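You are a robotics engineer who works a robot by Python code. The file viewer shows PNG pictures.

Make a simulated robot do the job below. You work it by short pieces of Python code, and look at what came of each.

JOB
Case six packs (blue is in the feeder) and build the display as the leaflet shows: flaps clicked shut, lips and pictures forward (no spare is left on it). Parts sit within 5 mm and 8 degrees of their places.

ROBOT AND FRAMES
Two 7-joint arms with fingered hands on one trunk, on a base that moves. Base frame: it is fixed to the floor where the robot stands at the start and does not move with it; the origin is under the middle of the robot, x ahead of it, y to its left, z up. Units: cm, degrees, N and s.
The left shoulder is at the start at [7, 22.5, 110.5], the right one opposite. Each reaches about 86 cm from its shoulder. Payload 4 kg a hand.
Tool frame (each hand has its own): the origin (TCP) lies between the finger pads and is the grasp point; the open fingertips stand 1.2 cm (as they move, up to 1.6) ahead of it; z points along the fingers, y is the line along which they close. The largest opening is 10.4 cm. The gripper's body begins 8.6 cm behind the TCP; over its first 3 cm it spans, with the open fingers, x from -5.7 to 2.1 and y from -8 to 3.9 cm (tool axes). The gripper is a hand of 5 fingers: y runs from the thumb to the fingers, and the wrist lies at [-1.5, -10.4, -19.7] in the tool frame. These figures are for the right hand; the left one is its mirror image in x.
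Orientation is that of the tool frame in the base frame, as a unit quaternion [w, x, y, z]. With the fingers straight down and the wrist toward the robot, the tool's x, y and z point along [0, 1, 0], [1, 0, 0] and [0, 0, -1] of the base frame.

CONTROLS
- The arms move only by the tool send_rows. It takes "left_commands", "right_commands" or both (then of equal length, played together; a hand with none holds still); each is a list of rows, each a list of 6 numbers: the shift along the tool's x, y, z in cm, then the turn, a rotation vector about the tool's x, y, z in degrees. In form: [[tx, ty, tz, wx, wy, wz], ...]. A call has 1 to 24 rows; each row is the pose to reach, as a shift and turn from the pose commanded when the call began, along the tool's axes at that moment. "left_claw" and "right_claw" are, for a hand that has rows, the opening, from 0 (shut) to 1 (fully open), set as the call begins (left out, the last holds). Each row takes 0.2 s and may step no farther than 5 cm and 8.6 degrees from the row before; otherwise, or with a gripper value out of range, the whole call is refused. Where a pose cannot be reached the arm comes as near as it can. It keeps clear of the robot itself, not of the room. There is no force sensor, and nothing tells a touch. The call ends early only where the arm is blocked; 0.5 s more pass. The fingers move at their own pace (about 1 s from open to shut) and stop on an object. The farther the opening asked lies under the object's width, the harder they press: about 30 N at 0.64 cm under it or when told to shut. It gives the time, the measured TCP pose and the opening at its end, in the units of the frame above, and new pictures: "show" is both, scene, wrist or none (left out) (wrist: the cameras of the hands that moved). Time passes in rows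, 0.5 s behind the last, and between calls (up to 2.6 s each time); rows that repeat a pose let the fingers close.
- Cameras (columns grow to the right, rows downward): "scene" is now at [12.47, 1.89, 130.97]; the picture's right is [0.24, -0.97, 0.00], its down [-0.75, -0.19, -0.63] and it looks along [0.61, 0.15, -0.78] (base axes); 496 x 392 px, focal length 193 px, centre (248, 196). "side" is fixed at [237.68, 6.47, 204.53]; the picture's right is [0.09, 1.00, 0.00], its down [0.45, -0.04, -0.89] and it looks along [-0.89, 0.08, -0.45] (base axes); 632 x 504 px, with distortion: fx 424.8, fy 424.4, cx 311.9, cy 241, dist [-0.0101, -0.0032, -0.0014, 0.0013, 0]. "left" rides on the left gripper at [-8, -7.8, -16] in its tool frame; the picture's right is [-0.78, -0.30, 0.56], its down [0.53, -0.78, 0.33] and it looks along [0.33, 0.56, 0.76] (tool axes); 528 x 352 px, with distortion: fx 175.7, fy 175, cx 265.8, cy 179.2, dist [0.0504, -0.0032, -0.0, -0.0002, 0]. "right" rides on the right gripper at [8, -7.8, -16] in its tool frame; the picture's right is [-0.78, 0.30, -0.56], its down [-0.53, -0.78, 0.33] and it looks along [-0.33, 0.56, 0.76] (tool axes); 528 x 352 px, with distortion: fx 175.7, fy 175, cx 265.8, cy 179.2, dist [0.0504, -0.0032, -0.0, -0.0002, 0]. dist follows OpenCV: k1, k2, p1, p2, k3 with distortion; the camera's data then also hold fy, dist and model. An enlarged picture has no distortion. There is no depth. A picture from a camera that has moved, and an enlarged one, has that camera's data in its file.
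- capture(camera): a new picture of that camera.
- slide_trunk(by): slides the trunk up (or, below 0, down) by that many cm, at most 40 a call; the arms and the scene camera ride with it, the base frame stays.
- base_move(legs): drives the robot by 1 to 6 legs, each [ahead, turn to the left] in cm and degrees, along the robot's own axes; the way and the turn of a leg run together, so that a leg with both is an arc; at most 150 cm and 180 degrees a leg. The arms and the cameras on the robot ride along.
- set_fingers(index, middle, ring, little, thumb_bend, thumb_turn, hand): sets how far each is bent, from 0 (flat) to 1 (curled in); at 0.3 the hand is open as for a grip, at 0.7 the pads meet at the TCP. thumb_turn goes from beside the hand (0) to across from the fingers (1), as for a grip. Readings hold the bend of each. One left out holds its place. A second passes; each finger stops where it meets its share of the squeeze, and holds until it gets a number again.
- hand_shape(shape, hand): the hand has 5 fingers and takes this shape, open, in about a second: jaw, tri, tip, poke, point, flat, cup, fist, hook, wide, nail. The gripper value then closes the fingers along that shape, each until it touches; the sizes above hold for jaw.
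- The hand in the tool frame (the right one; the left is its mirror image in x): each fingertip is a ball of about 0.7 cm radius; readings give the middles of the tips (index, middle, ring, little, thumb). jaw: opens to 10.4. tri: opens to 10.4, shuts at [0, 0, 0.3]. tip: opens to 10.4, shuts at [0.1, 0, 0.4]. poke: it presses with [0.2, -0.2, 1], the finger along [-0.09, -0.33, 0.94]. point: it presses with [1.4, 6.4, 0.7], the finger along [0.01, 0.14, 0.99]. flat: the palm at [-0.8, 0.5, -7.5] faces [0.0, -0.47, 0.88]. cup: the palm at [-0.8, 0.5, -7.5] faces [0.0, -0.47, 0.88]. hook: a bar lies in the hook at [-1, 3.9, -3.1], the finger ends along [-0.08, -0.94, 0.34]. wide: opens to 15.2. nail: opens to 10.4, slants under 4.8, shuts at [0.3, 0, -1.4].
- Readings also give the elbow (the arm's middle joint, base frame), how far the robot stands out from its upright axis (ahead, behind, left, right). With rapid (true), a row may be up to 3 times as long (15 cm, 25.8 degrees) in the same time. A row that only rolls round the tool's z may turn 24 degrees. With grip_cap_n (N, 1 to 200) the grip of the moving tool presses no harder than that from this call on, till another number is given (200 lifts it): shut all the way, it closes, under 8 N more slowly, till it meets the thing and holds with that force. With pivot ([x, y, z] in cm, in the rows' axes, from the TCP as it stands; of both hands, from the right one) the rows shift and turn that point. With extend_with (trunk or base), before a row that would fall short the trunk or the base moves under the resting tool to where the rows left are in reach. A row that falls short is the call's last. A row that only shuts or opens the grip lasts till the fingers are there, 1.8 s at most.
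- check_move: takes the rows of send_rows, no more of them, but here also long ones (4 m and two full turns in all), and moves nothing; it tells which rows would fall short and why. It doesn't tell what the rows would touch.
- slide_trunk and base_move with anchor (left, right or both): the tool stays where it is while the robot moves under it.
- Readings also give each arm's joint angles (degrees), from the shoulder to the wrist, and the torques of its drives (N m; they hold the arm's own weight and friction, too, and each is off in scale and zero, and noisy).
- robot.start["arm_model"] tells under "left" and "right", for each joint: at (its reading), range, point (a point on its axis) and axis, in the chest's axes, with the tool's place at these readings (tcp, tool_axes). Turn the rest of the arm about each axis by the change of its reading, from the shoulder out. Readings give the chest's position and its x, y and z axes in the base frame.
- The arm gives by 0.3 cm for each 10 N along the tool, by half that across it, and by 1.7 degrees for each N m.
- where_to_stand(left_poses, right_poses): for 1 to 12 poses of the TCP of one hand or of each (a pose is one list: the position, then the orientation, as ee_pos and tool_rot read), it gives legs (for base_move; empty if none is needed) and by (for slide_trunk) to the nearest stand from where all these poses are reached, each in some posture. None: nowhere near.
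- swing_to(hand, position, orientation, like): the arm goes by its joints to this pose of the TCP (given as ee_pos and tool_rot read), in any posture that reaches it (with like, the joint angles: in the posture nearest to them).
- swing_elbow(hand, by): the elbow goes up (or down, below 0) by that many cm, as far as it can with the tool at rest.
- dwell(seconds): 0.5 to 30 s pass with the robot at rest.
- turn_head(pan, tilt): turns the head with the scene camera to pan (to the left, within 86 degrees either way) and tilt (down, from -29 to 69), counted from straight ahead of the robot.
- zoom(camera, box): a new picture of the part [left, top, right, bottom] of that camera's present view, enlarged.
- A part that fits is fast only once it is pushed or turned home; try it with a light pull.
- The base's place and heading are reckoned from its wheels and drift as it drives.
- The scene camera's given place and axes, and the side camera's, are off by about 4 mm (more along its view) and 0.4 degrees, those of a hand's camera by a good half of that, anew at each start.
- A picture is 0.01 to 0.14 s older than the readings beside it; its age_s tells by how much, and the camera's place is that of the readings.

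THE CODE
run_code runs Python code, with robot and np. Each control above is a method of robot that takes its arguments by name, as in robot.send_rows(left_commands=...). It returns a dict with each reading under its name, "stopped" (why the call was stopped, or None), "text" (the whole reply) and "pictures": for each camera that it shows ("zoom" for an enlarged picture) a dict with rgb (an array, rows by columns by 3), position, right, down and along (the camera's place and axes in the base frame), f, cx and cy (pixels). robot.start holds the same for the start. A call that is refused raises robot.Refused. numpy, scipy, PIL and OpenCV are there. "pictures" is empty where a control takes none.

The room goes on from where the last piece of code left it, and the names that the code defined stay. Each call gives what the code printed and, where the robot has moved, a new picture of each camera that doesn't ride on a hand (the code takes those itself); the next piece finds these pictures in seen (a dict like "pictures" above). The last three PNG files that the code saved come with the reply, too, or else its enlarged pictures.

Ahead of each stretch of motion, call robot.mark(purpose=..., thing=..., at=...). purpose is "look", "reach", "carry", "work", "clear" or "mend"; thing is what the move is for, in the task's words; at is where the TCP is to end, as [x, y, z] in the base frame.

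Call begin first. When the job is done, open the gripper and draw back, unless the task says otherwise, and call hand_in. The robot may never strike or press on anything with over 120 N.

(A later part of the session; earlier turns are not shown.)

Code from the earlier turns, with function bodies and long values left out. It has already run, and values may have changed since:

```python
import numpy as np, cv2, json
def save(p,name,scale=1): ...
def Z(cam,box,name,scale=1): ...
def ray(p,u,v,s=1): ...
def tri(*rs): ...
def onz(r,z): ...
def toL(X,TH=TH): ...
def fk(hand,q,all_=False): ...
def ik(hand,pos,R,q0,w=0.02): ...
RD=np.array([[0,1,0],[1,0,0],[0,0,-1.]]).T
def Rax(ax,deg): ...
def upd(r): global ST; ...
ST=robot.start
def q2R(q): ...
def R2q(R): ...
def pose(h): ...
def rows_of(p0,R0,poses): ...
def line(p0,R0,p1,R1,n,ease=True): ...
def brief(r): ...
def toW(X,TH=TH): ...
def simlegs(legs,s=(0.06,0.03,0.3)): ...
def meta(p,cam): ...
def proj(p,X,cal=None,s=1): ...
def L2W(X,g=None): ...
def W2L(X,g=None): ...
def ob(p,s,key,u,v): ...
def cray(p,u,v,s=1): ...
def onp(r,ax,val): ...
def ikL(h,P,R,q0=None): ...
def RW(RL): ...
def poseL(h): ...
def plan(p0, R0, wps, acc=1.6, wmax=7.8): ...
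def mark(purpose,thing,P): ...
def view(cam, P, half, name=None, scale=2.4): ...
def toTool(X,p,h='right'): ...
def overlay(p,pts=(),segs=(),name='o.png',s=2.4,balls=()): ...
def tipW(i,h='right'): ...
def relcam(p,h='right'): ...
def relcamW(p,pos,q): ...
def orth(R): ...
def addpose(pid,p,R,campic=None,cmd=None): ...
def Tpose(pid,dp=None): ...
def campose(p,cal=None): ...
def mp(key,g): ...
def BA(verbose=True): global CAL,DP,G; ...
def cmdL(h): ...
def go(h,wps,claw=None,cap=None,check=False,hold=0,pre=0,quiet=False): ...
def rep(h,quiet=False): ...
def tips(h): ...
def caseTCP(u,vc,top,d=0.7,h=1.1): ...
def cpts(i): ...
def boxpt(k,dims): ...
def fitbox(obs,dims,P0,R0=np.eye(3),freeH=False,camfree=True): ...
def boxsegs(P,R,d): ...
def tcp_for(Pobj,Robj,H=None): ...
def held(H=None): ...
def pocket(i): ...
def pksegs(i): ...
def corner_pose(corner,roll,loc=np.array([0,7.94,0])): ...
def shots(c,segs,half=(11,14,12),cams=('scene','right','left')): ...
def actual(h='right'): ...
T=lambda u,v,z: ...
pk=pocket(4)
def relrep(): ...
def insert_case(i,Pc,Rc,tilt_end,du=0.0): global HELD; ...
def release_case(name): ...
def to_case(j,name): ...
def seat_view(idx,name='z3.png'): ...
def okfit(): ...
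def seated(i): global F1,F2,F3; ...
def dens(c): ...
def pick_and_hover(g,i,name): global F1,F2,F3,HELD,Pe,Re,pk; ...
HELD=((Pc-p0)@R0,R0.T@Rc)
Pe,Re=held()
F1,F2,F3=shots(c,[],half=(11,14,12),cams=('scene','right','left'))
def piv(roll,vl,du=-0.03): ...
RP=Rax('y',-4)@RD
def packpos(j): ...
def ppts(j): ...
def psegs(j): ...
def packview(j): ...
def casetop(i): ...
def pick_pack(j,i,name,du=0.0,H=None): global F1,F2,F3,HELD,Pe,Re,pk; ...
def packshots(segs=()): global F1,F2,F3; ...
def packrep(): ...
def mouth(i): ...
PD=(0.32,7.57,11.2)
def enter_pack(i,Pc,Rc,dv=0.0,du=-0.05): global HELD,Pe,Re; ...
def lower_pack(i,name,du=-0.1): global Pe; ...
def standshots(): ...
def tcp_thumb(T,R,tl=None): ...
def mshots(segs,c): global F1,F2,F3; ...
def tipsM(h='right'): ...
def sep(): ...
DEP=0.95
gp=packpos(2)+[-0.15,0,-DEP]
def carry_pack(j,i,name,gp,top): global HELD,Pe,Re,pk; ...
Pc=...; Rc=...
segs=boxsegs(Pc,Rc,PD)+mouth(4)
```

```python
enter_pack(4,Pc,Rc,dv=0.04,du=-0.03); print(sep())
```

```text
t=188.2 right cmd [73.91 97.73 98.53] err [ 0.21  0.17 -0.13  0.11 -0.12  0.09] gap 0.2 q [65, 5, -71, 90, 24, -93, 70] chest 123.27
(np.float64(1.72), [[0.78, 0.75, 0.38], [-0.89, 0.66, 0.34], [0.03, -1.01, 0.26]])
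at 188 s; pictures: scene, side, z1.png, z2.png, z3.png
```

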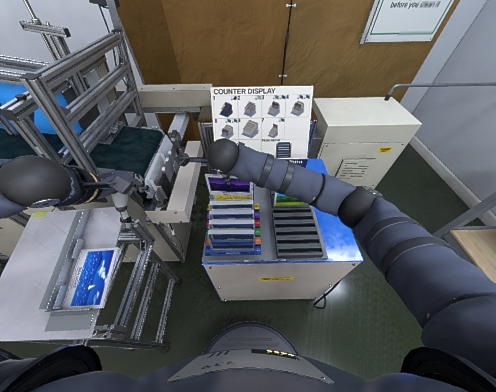

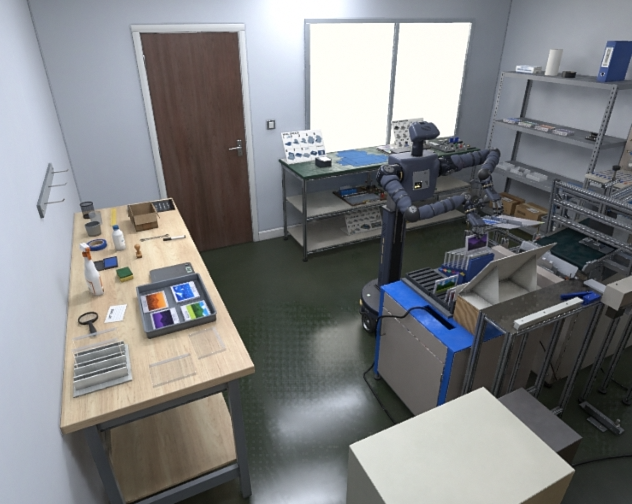

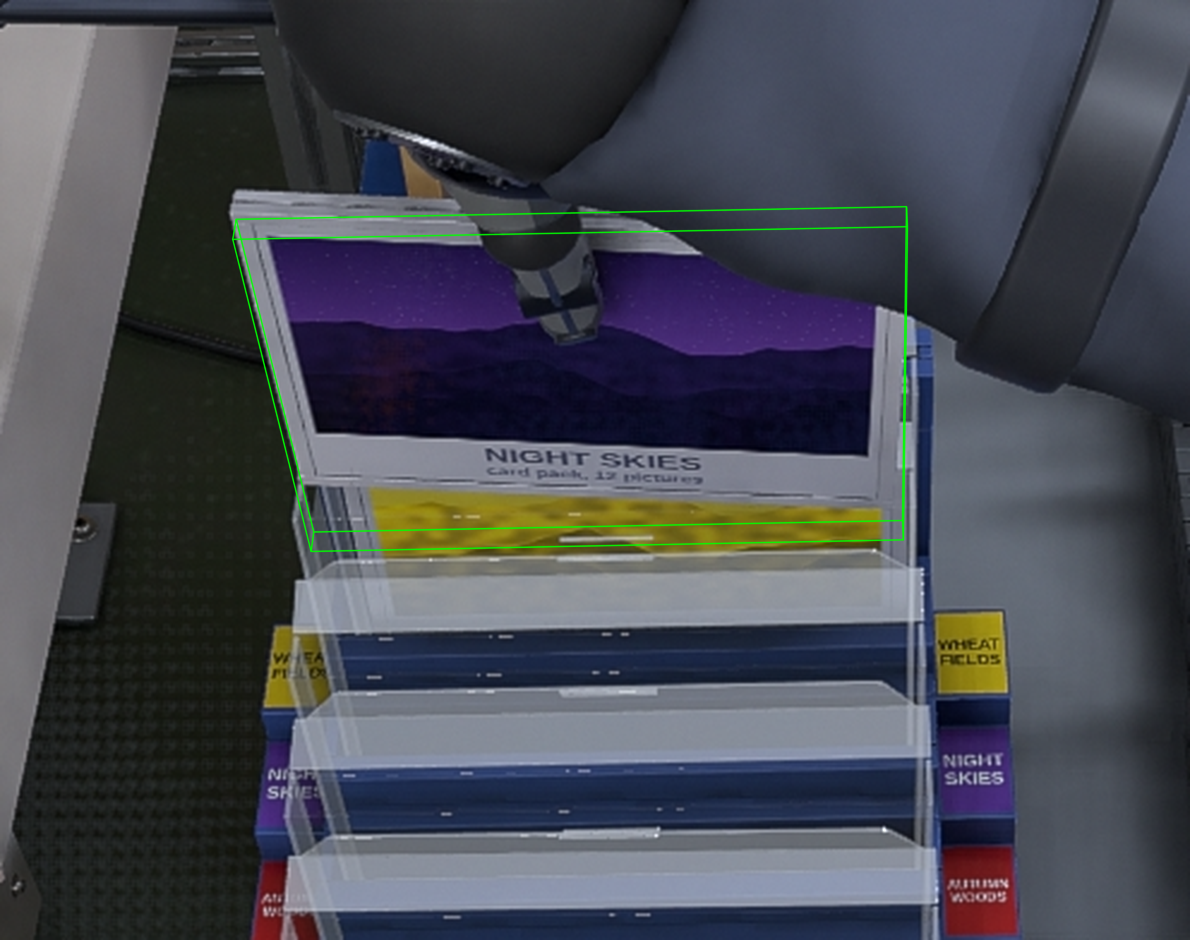

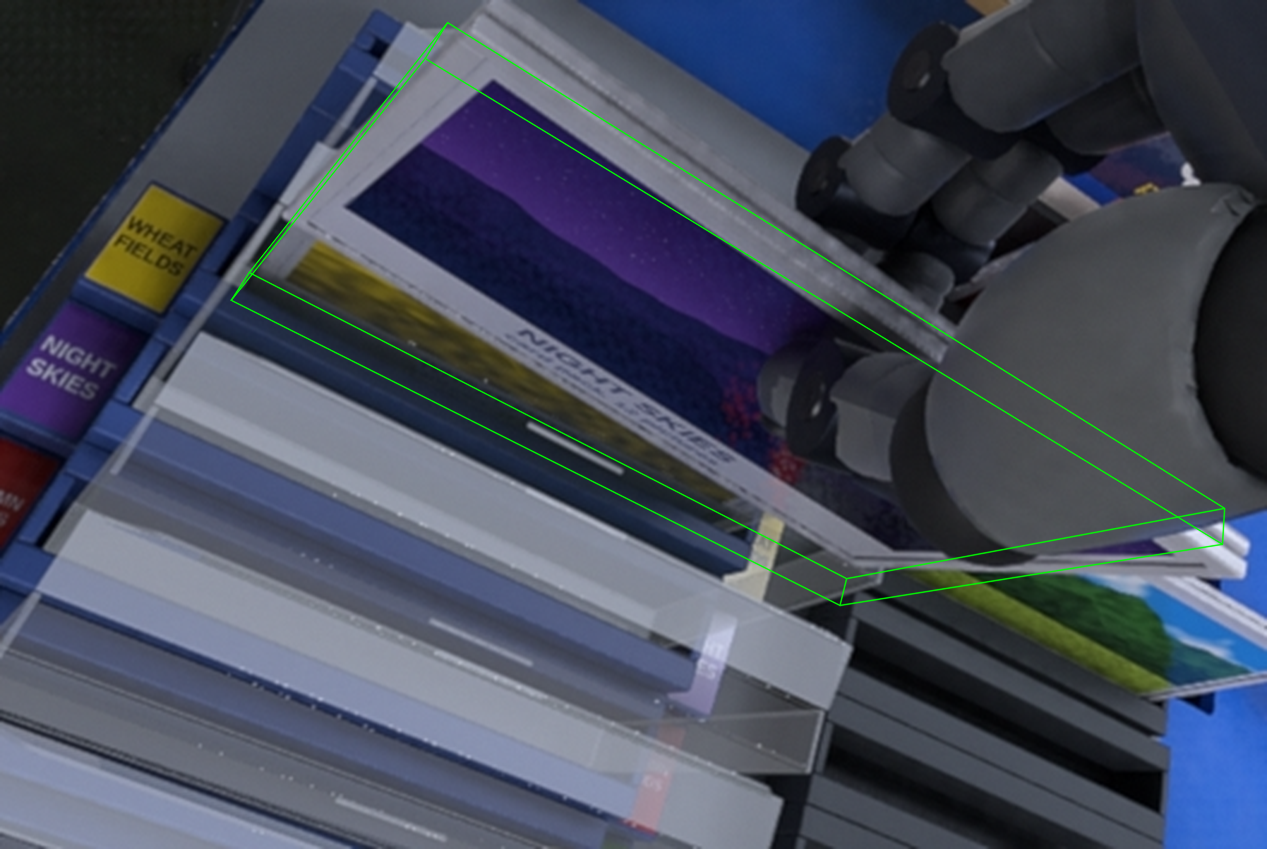

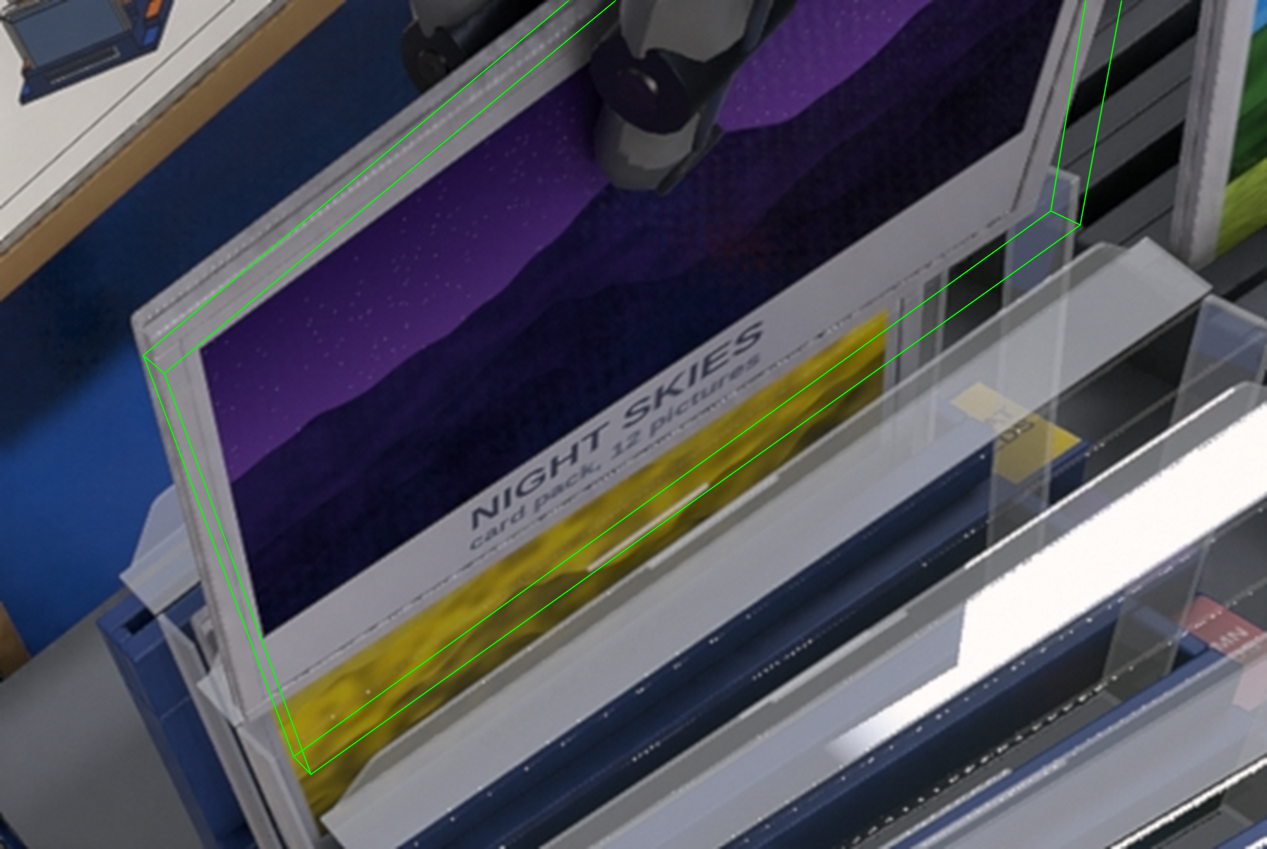

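```python
c=casetop(4)
F1=view('scene',c+[0,0,3],12,'z1.png'); F2=view('right',c+[0,0,3],13,'z2.png'); F3=view('side',c+[0,0,3],12,'z3.png',2)
```

```text
at 188 s; pictures: z1.png, z2.png, z3.png
```

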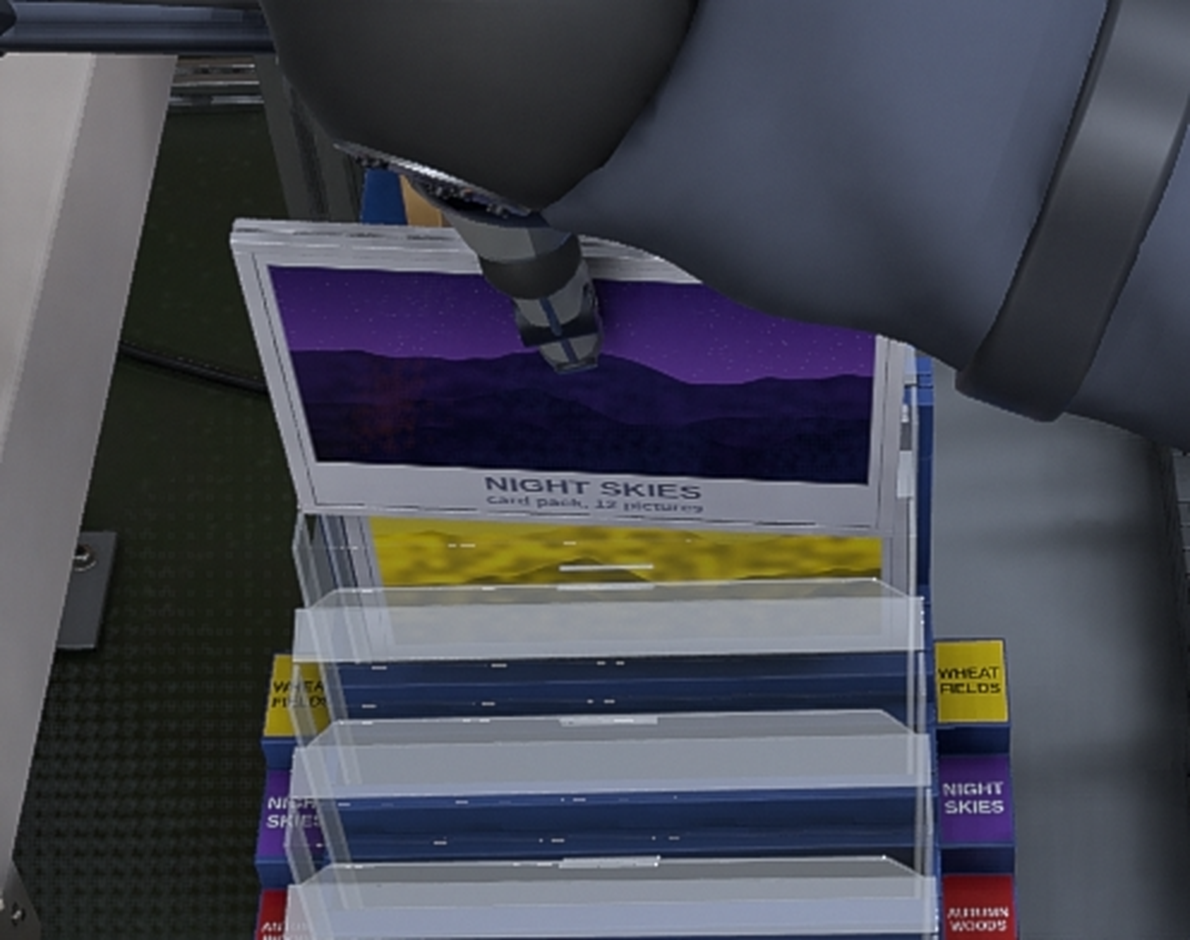

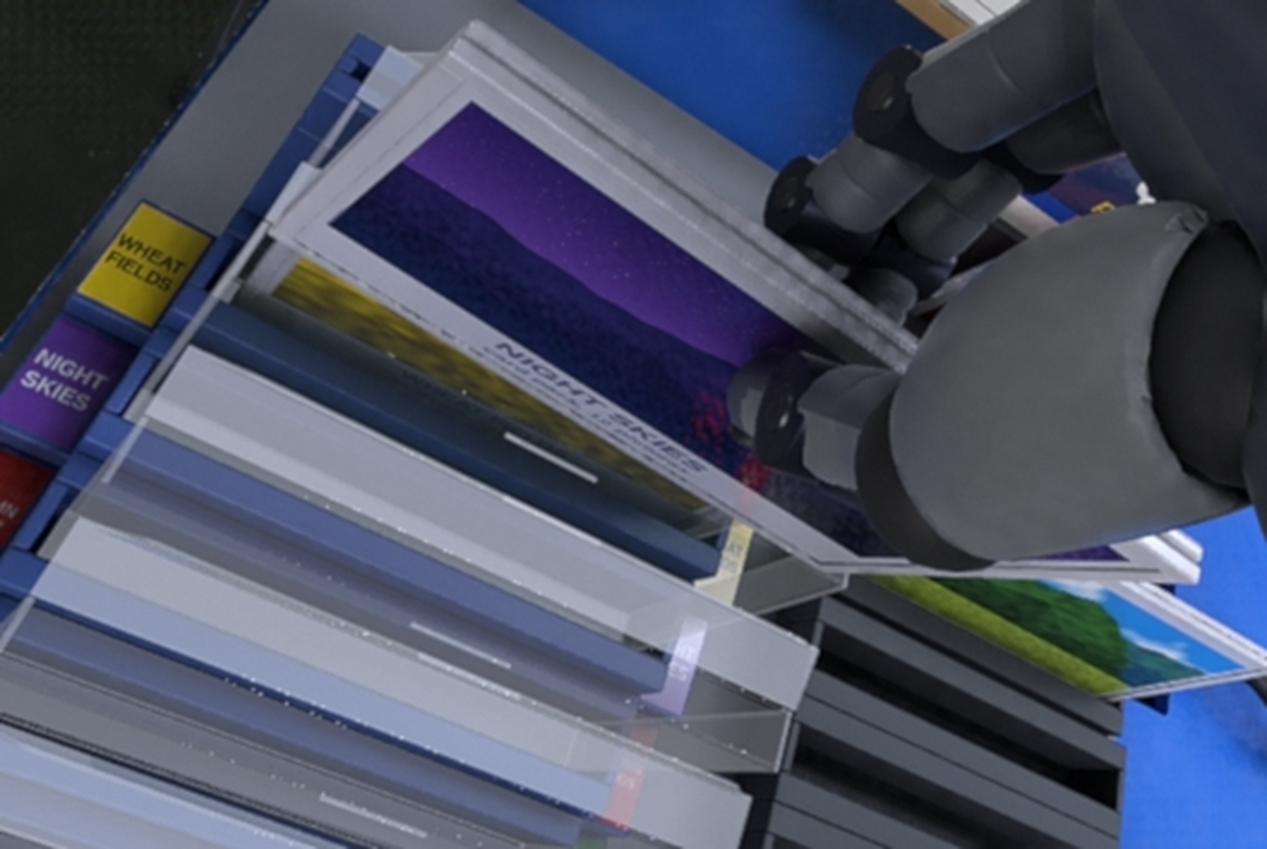

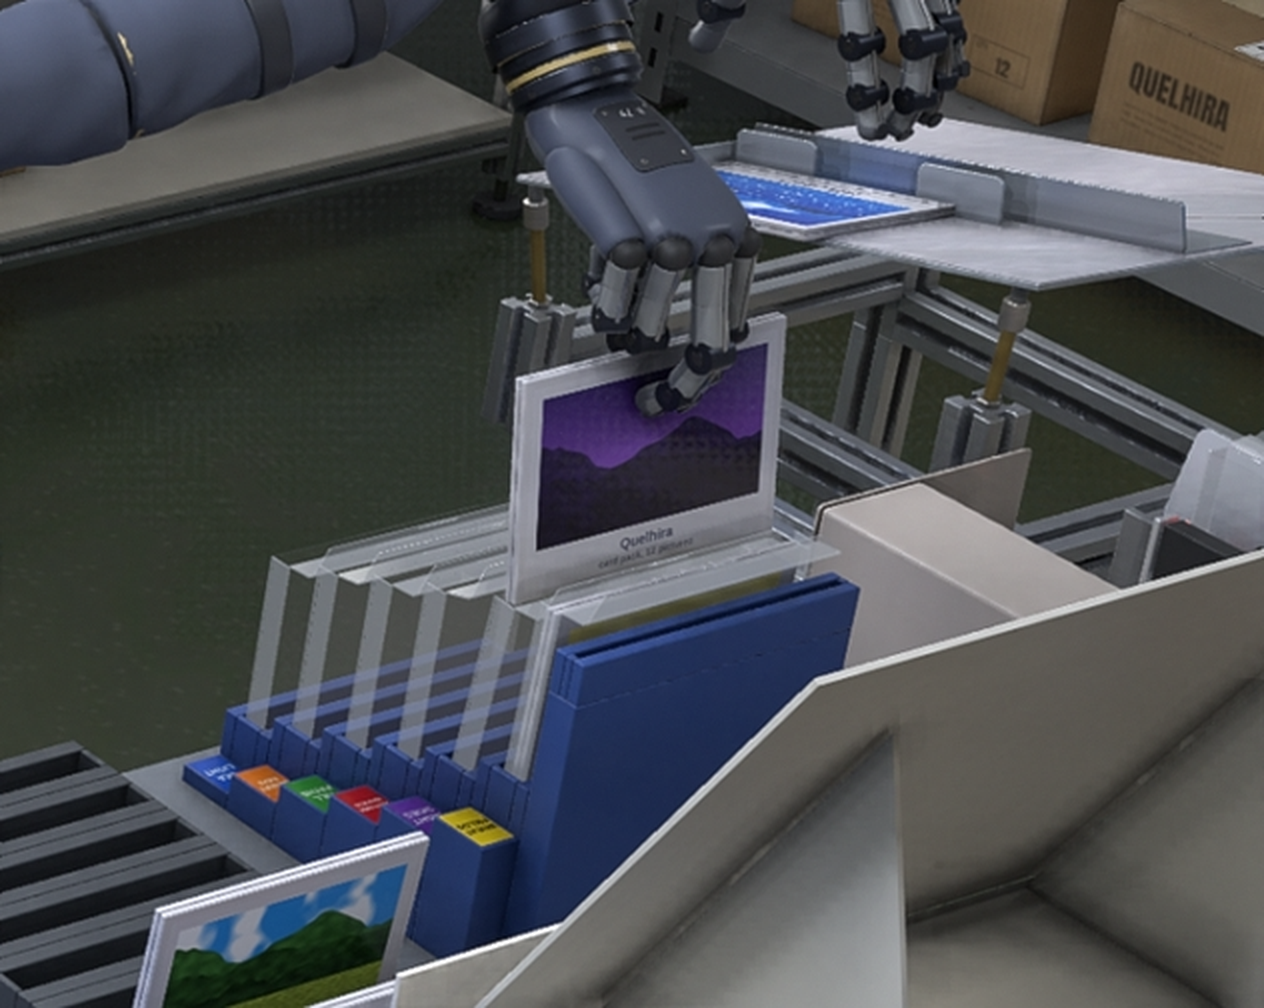

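```python
A1=view('left',c+[0.5,7.5,0],3.5,'z1.png'); A2=view('right',c+[0.5,7.5,0],3.5,'z2.png'); A3=view('right',c+[0.5,-7.5,0],3.5,'z3.png')
```

```text
at 188 s; pictures: z1.png, z2.png, z3.png
```

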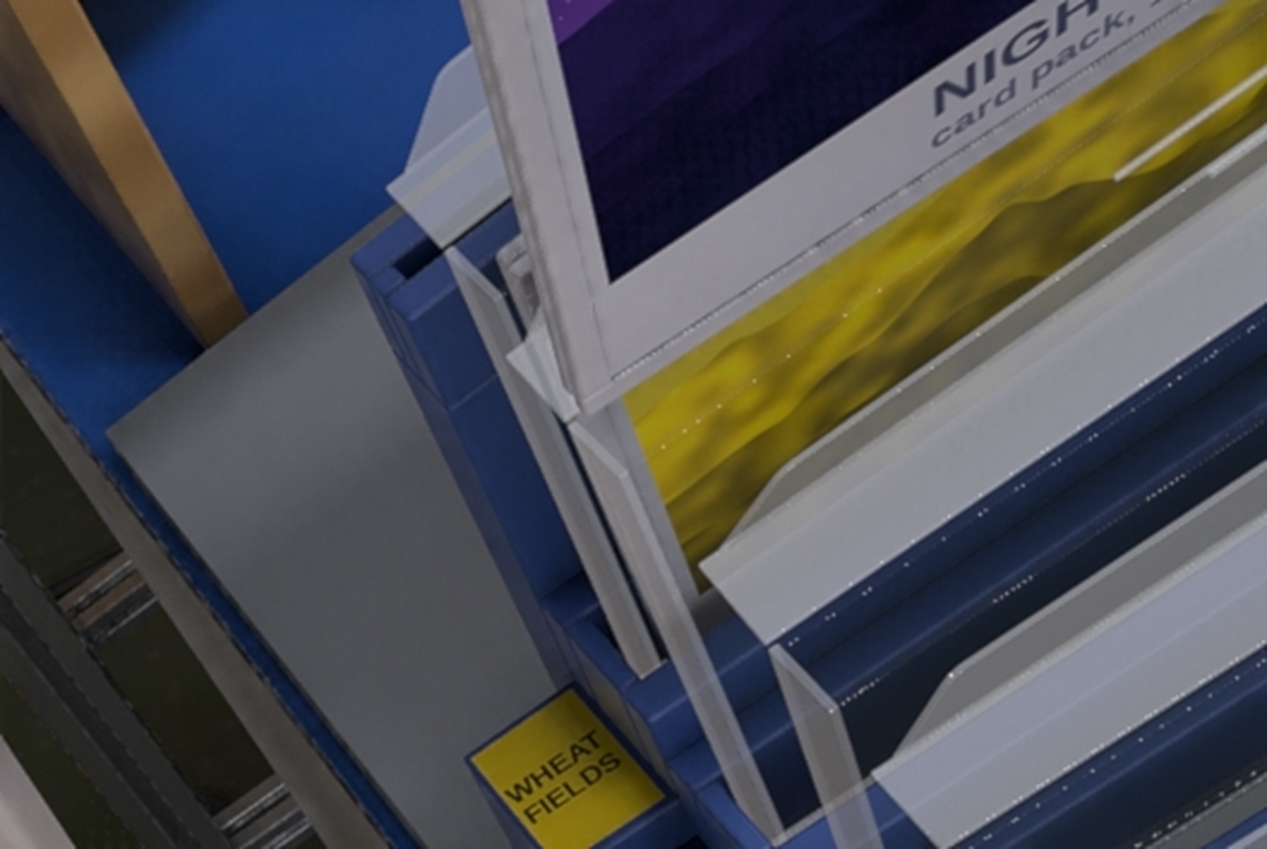

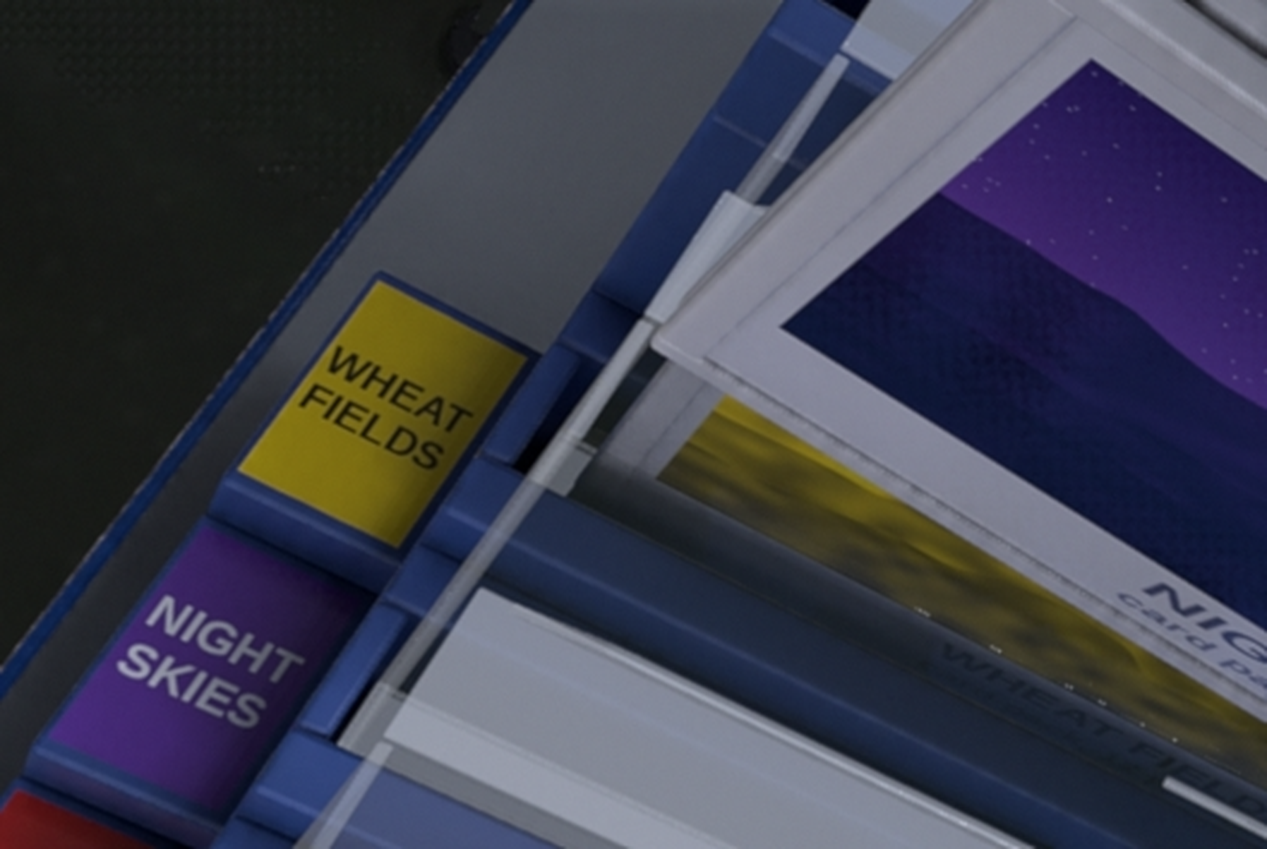

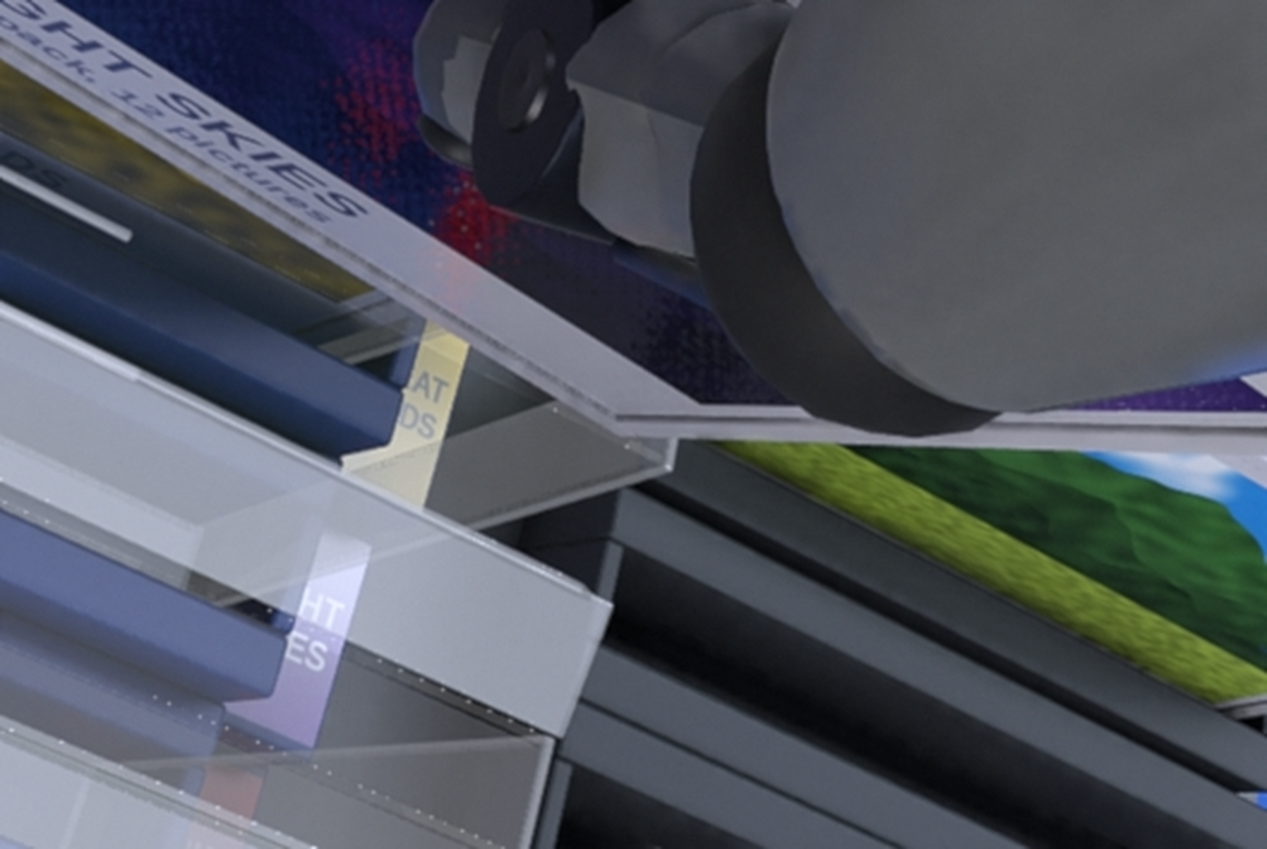

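```python
Pc,Rc=fitbox([(F1,2.4,{'tBL':(233,219),'tFL':(230,237),'bFL':(300,513),'bFR':(893,533)}),
 (F2,2.4,{'tBL':(474,19),'tFL':(452,42),'bFL':(271,236),'tBR':(1203,548),'tFR':(1198,582)}),
 (F3,2,{'tBR':(523,381),'tFR':(515,377),'tBL':(785,316)})],PD,Pe); packrep()
for k in ['bFL','bBL','bFR','bBR']: print(k,Pc+Rc@boxpt(k,PD)-pk)
print('pack bFL',tri(cray(A1,588,414,2.4),cray(A2,653,345,2.4),cray(F1,300,513,2.4))[0]-pk)
print('case FL',tri(cray(A1,626,472,2.4),cray(A2,570,437,2.4),cray(F1,294,548,2.4))[0]-pk,'BL',tri(cray(A1,567,424,2.4),cray(A2,642,320,2.4))[0]-pk,'FR',onp(cray(A3,672,472,2.4),2,pk[2]+0.05)-pk)
print('case3 BL',tri(cray(A1,771,648,2.4),cray(A2,377,745,2.4))[0]-casetop(3),'case 5 BL',tri(cray(A1,445,250,2.4),cray(A2,837,57,2.4))[0]-casetop(5))
print(cmdL('right')[0],poseL('right')[0])
```

```text
bottom [75.02 98.04 89.2 ] rot [ 1.75 -7.28 -2.84] H 11.2 sd [  0.04   0.02   0.03   0.15   0.22   0.17 100.  ] res [1, -2, 0, 2, 2, 0, 0, 1, 1, -1, -1, 4, -1, -2, 1, 0, 0, 0, 2, 0, 1, 0, 0, -1]
euler [ 1.94 -7.23 -2.97] corners rel mouth [1.41 7.8  0.3 ] [ 0.7  -7.31 -0.21] top [-0.37 -0.06 11.15]
bFL [1.1  7.82 0.26]
bBL [1.73 7.79 0.34]
bFR [ 0.38 -7.29 -0.25]
bBR [ 1.01 -7.33 -0.17]
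pack bFL [ 1.28  7.83 -0.01]
case FL [ 0.24  7.95 -0.21] BL [ 1.97  7.91 -0.98] FR [ 0.26 -8.04  0.05]
case3 BL [ 0.96  7.78 -0.85] case 5 BL [ 1.61  7.75 -0.97]
[73.91 97.73 98.53] [74.12 97.9  98.4 ]
at 188 s; pictures: none, as the robot has not moved
```

```python
p0,R0=cmdL('right')
mark('mend','purple pack',p0+[0,-0.15,1])
go('right',[(p0+[-0.1,-0.15,0.95],R0,0.3)],hold=1); print(sep())
F1=view('scene',c+[0,0,3],12,'z1.png'); F2=view('right',c+[0,0,3],13,'z2.png'); F3=view('side',c+[0,0,3],12,'z3.png',2)
```

```text
t=189.3 right cmd [73.81 97.58 99.48] err [ 0.27  0.14 -0.18  0.05 -0.03  0.09] gap 0.22 q [66, 5, -70, 91, 25, -94, 70] chest 123.27
(np.float64(1.72), [[0.78, 0.75, 0.38], [-0.89, 0.66, 0.34], [0.03, -1.01, 0.26]])
at 189 s; pictures: scene, side, z1.png, z2.png, z3.png
```

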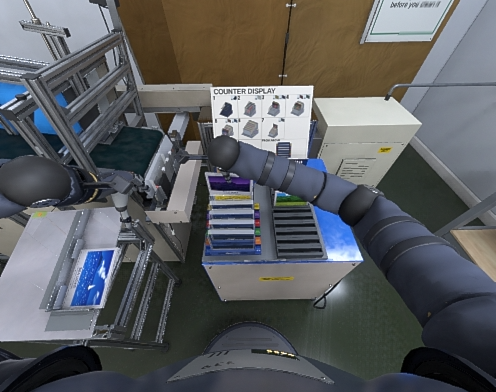

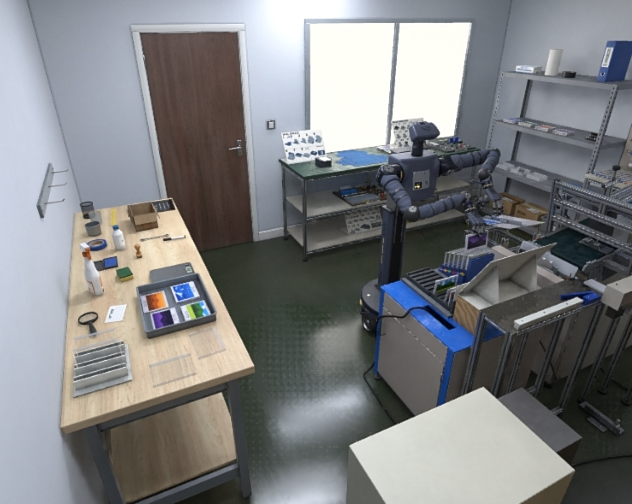

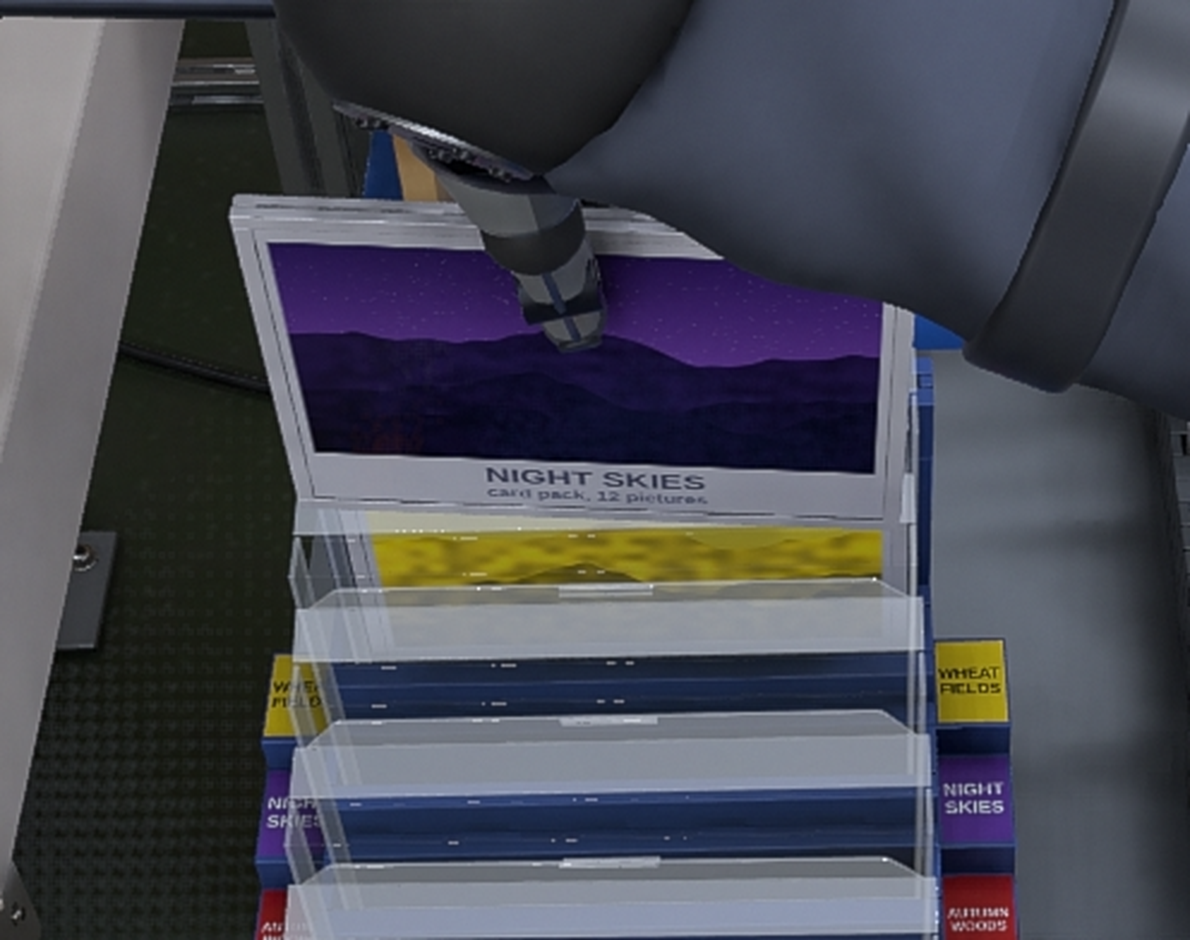

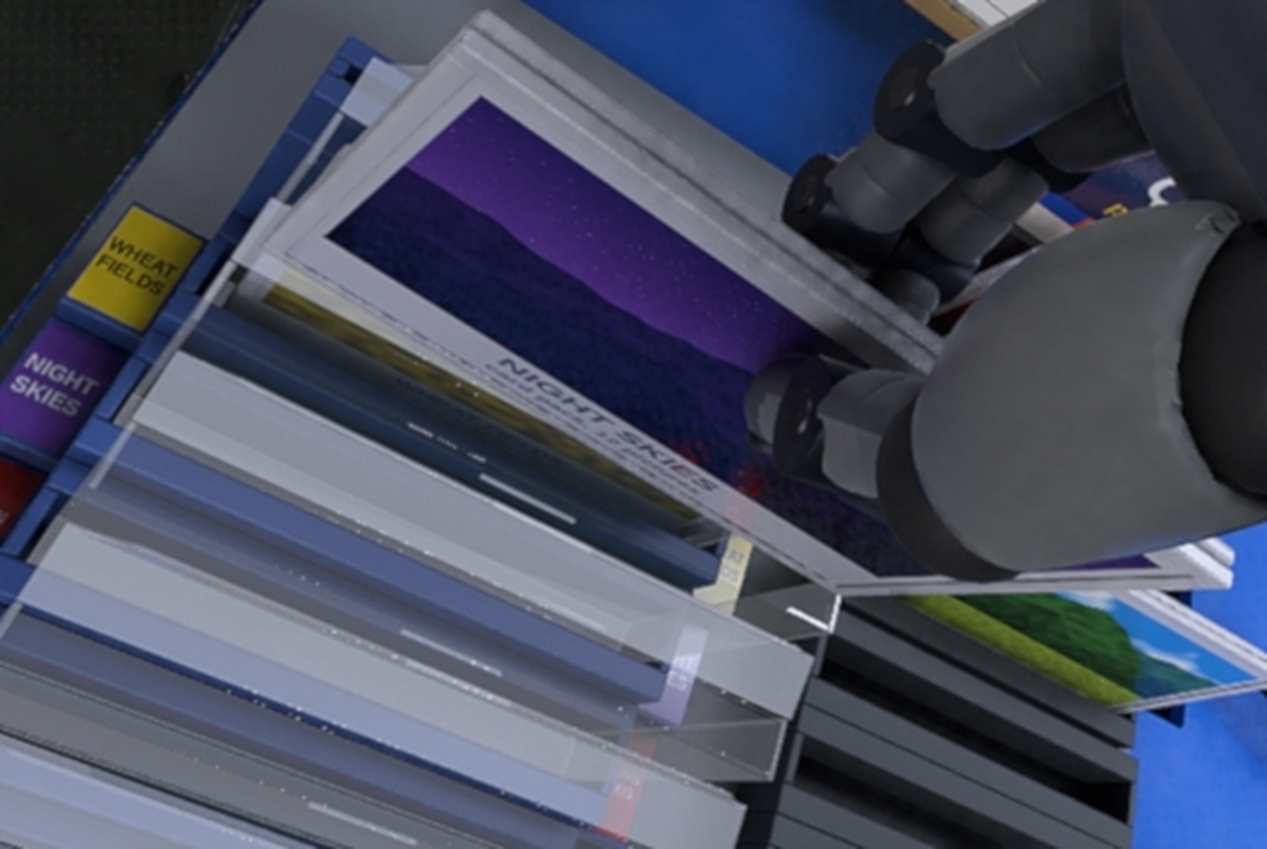

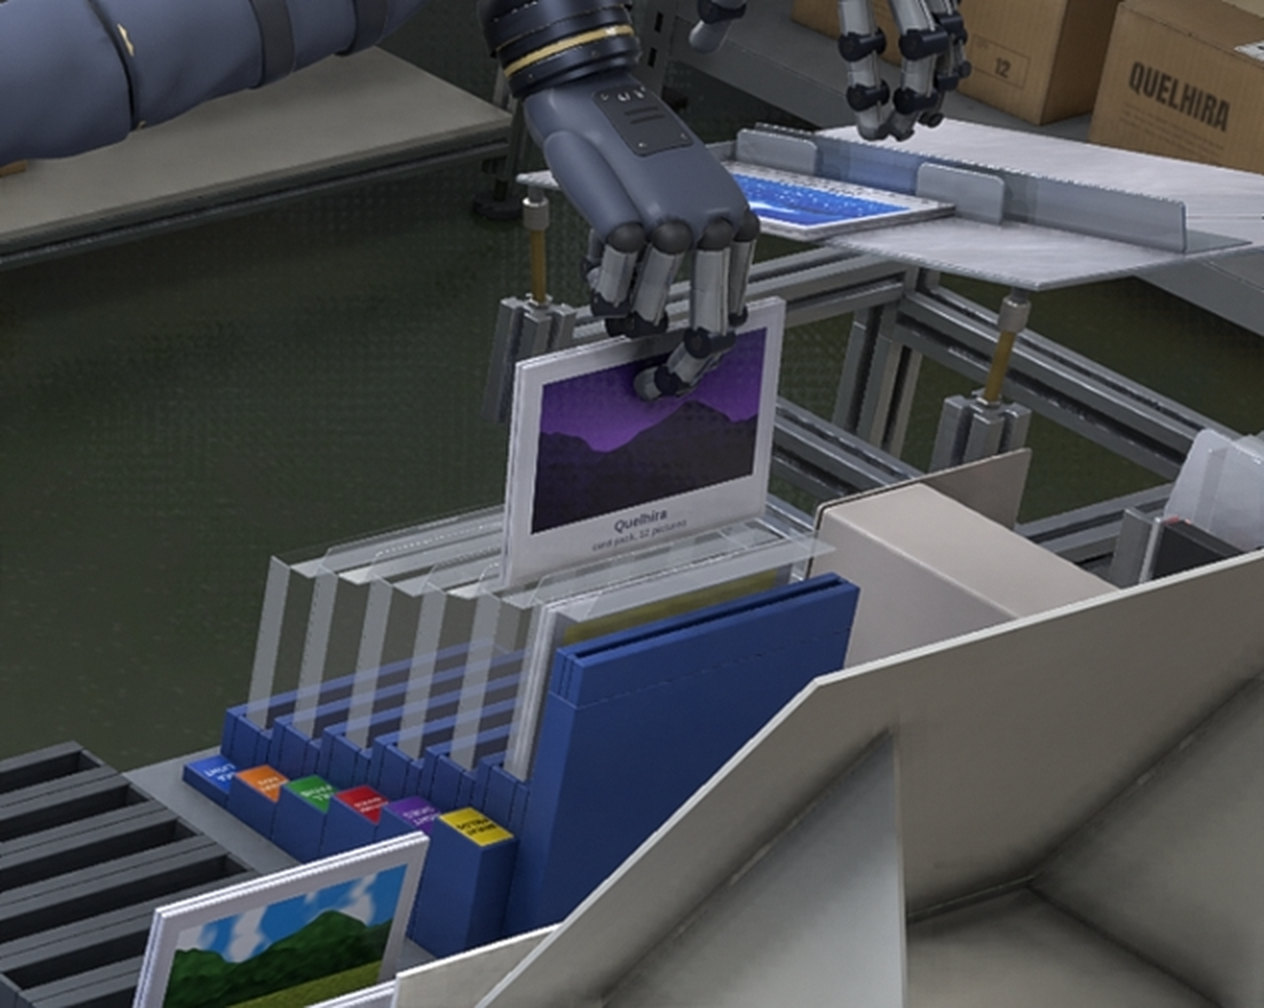

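```python
Pc,Rc=fitbox([(F1,2.4,{'tBL':(234,195),'tFL':(230,213),'bFL':(298,502),'bFR':(900,528)}),
 (F2,2.4,{'tBL':(486,8),'tFL':(464,32),'bFL':(266,246),'bFR':(841,596),'tBR':(1235,553),'tFR':(1231,585)}),
 (F3,2,{'tBR':(524,365),'tFR':(516,361),'tBL':(784,299),'bBR':(508,588),'bBL':(765,516)})],PD,Pe); packrep()
for k in ['bFL','bBL','bFR','bBR']: print(k,Pc+Rc@boxpt(k,PD)-pk)
for n,p,xy in [('sBL',F1,(293,536)),('sFL',F1,(290,577)),('sBR',F1,(916,524)),('rBL',F2,(230,260)),('rFR',F2,(832,633)),('rBR',F2,(841,592))]:
    print(n,onp(cray(p,*xy,2.4),2,pk[2])-pk)
segs=boxsegs(Pc,Rc,PD)+mouth(4)
A1=view('scene',c+[0.5,6,0],3.5); overlay(A1,segs=segs,name='z1.png'); A2=view('scene',c+[0.5,-6,0],3.5); overlay(A2,segs=segs,name='z2.png'); A3=view('right',c+[0.5,0,0],9.5); overlay(A3,segs=segs,name='z3.png')
```

```text
bottom [74.6  97.9  89.99] rot [ 1.8  -5.41 -2.89] H 11.2 sd [  0.03   0.02   0.03   0.12   0.19   0.15 100.  ] res [0, -2, 0, 0, 2, 2, -1, 0, 1, -1, -1, 4, -1, -1, -1, -2, 1, 0, 0, 1, 1, 0, 0, 0, 1, 0, 0, -1, 0, 0]
euler [ 1.94 -5.36 -2.98] corners rel mouth [1.   7.67 1.09] [ 0.26 -7.45  0.58] top [-0.43 -0.21 11.98]
bFL [0.68 7.68 1.06]
bBL [1.32 7.65 1.12]
bFR [-0.06 -7.43  0.55]
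bBR [ 0.58 -7.46  0.61]
sBL [0.54 8.04 0.  ]
sFL [-0.81  7.97  0.  ]
sBR [ 0.54 -7.88  0.  ]
rBL [0.57 8.02 0.  ]
rFR [-0.74 -7.88  0.  ]
rBR [ 0.24 -7.85  0.  ]
at 189 s; pictures: z1.png, z2.png, z3.png
```

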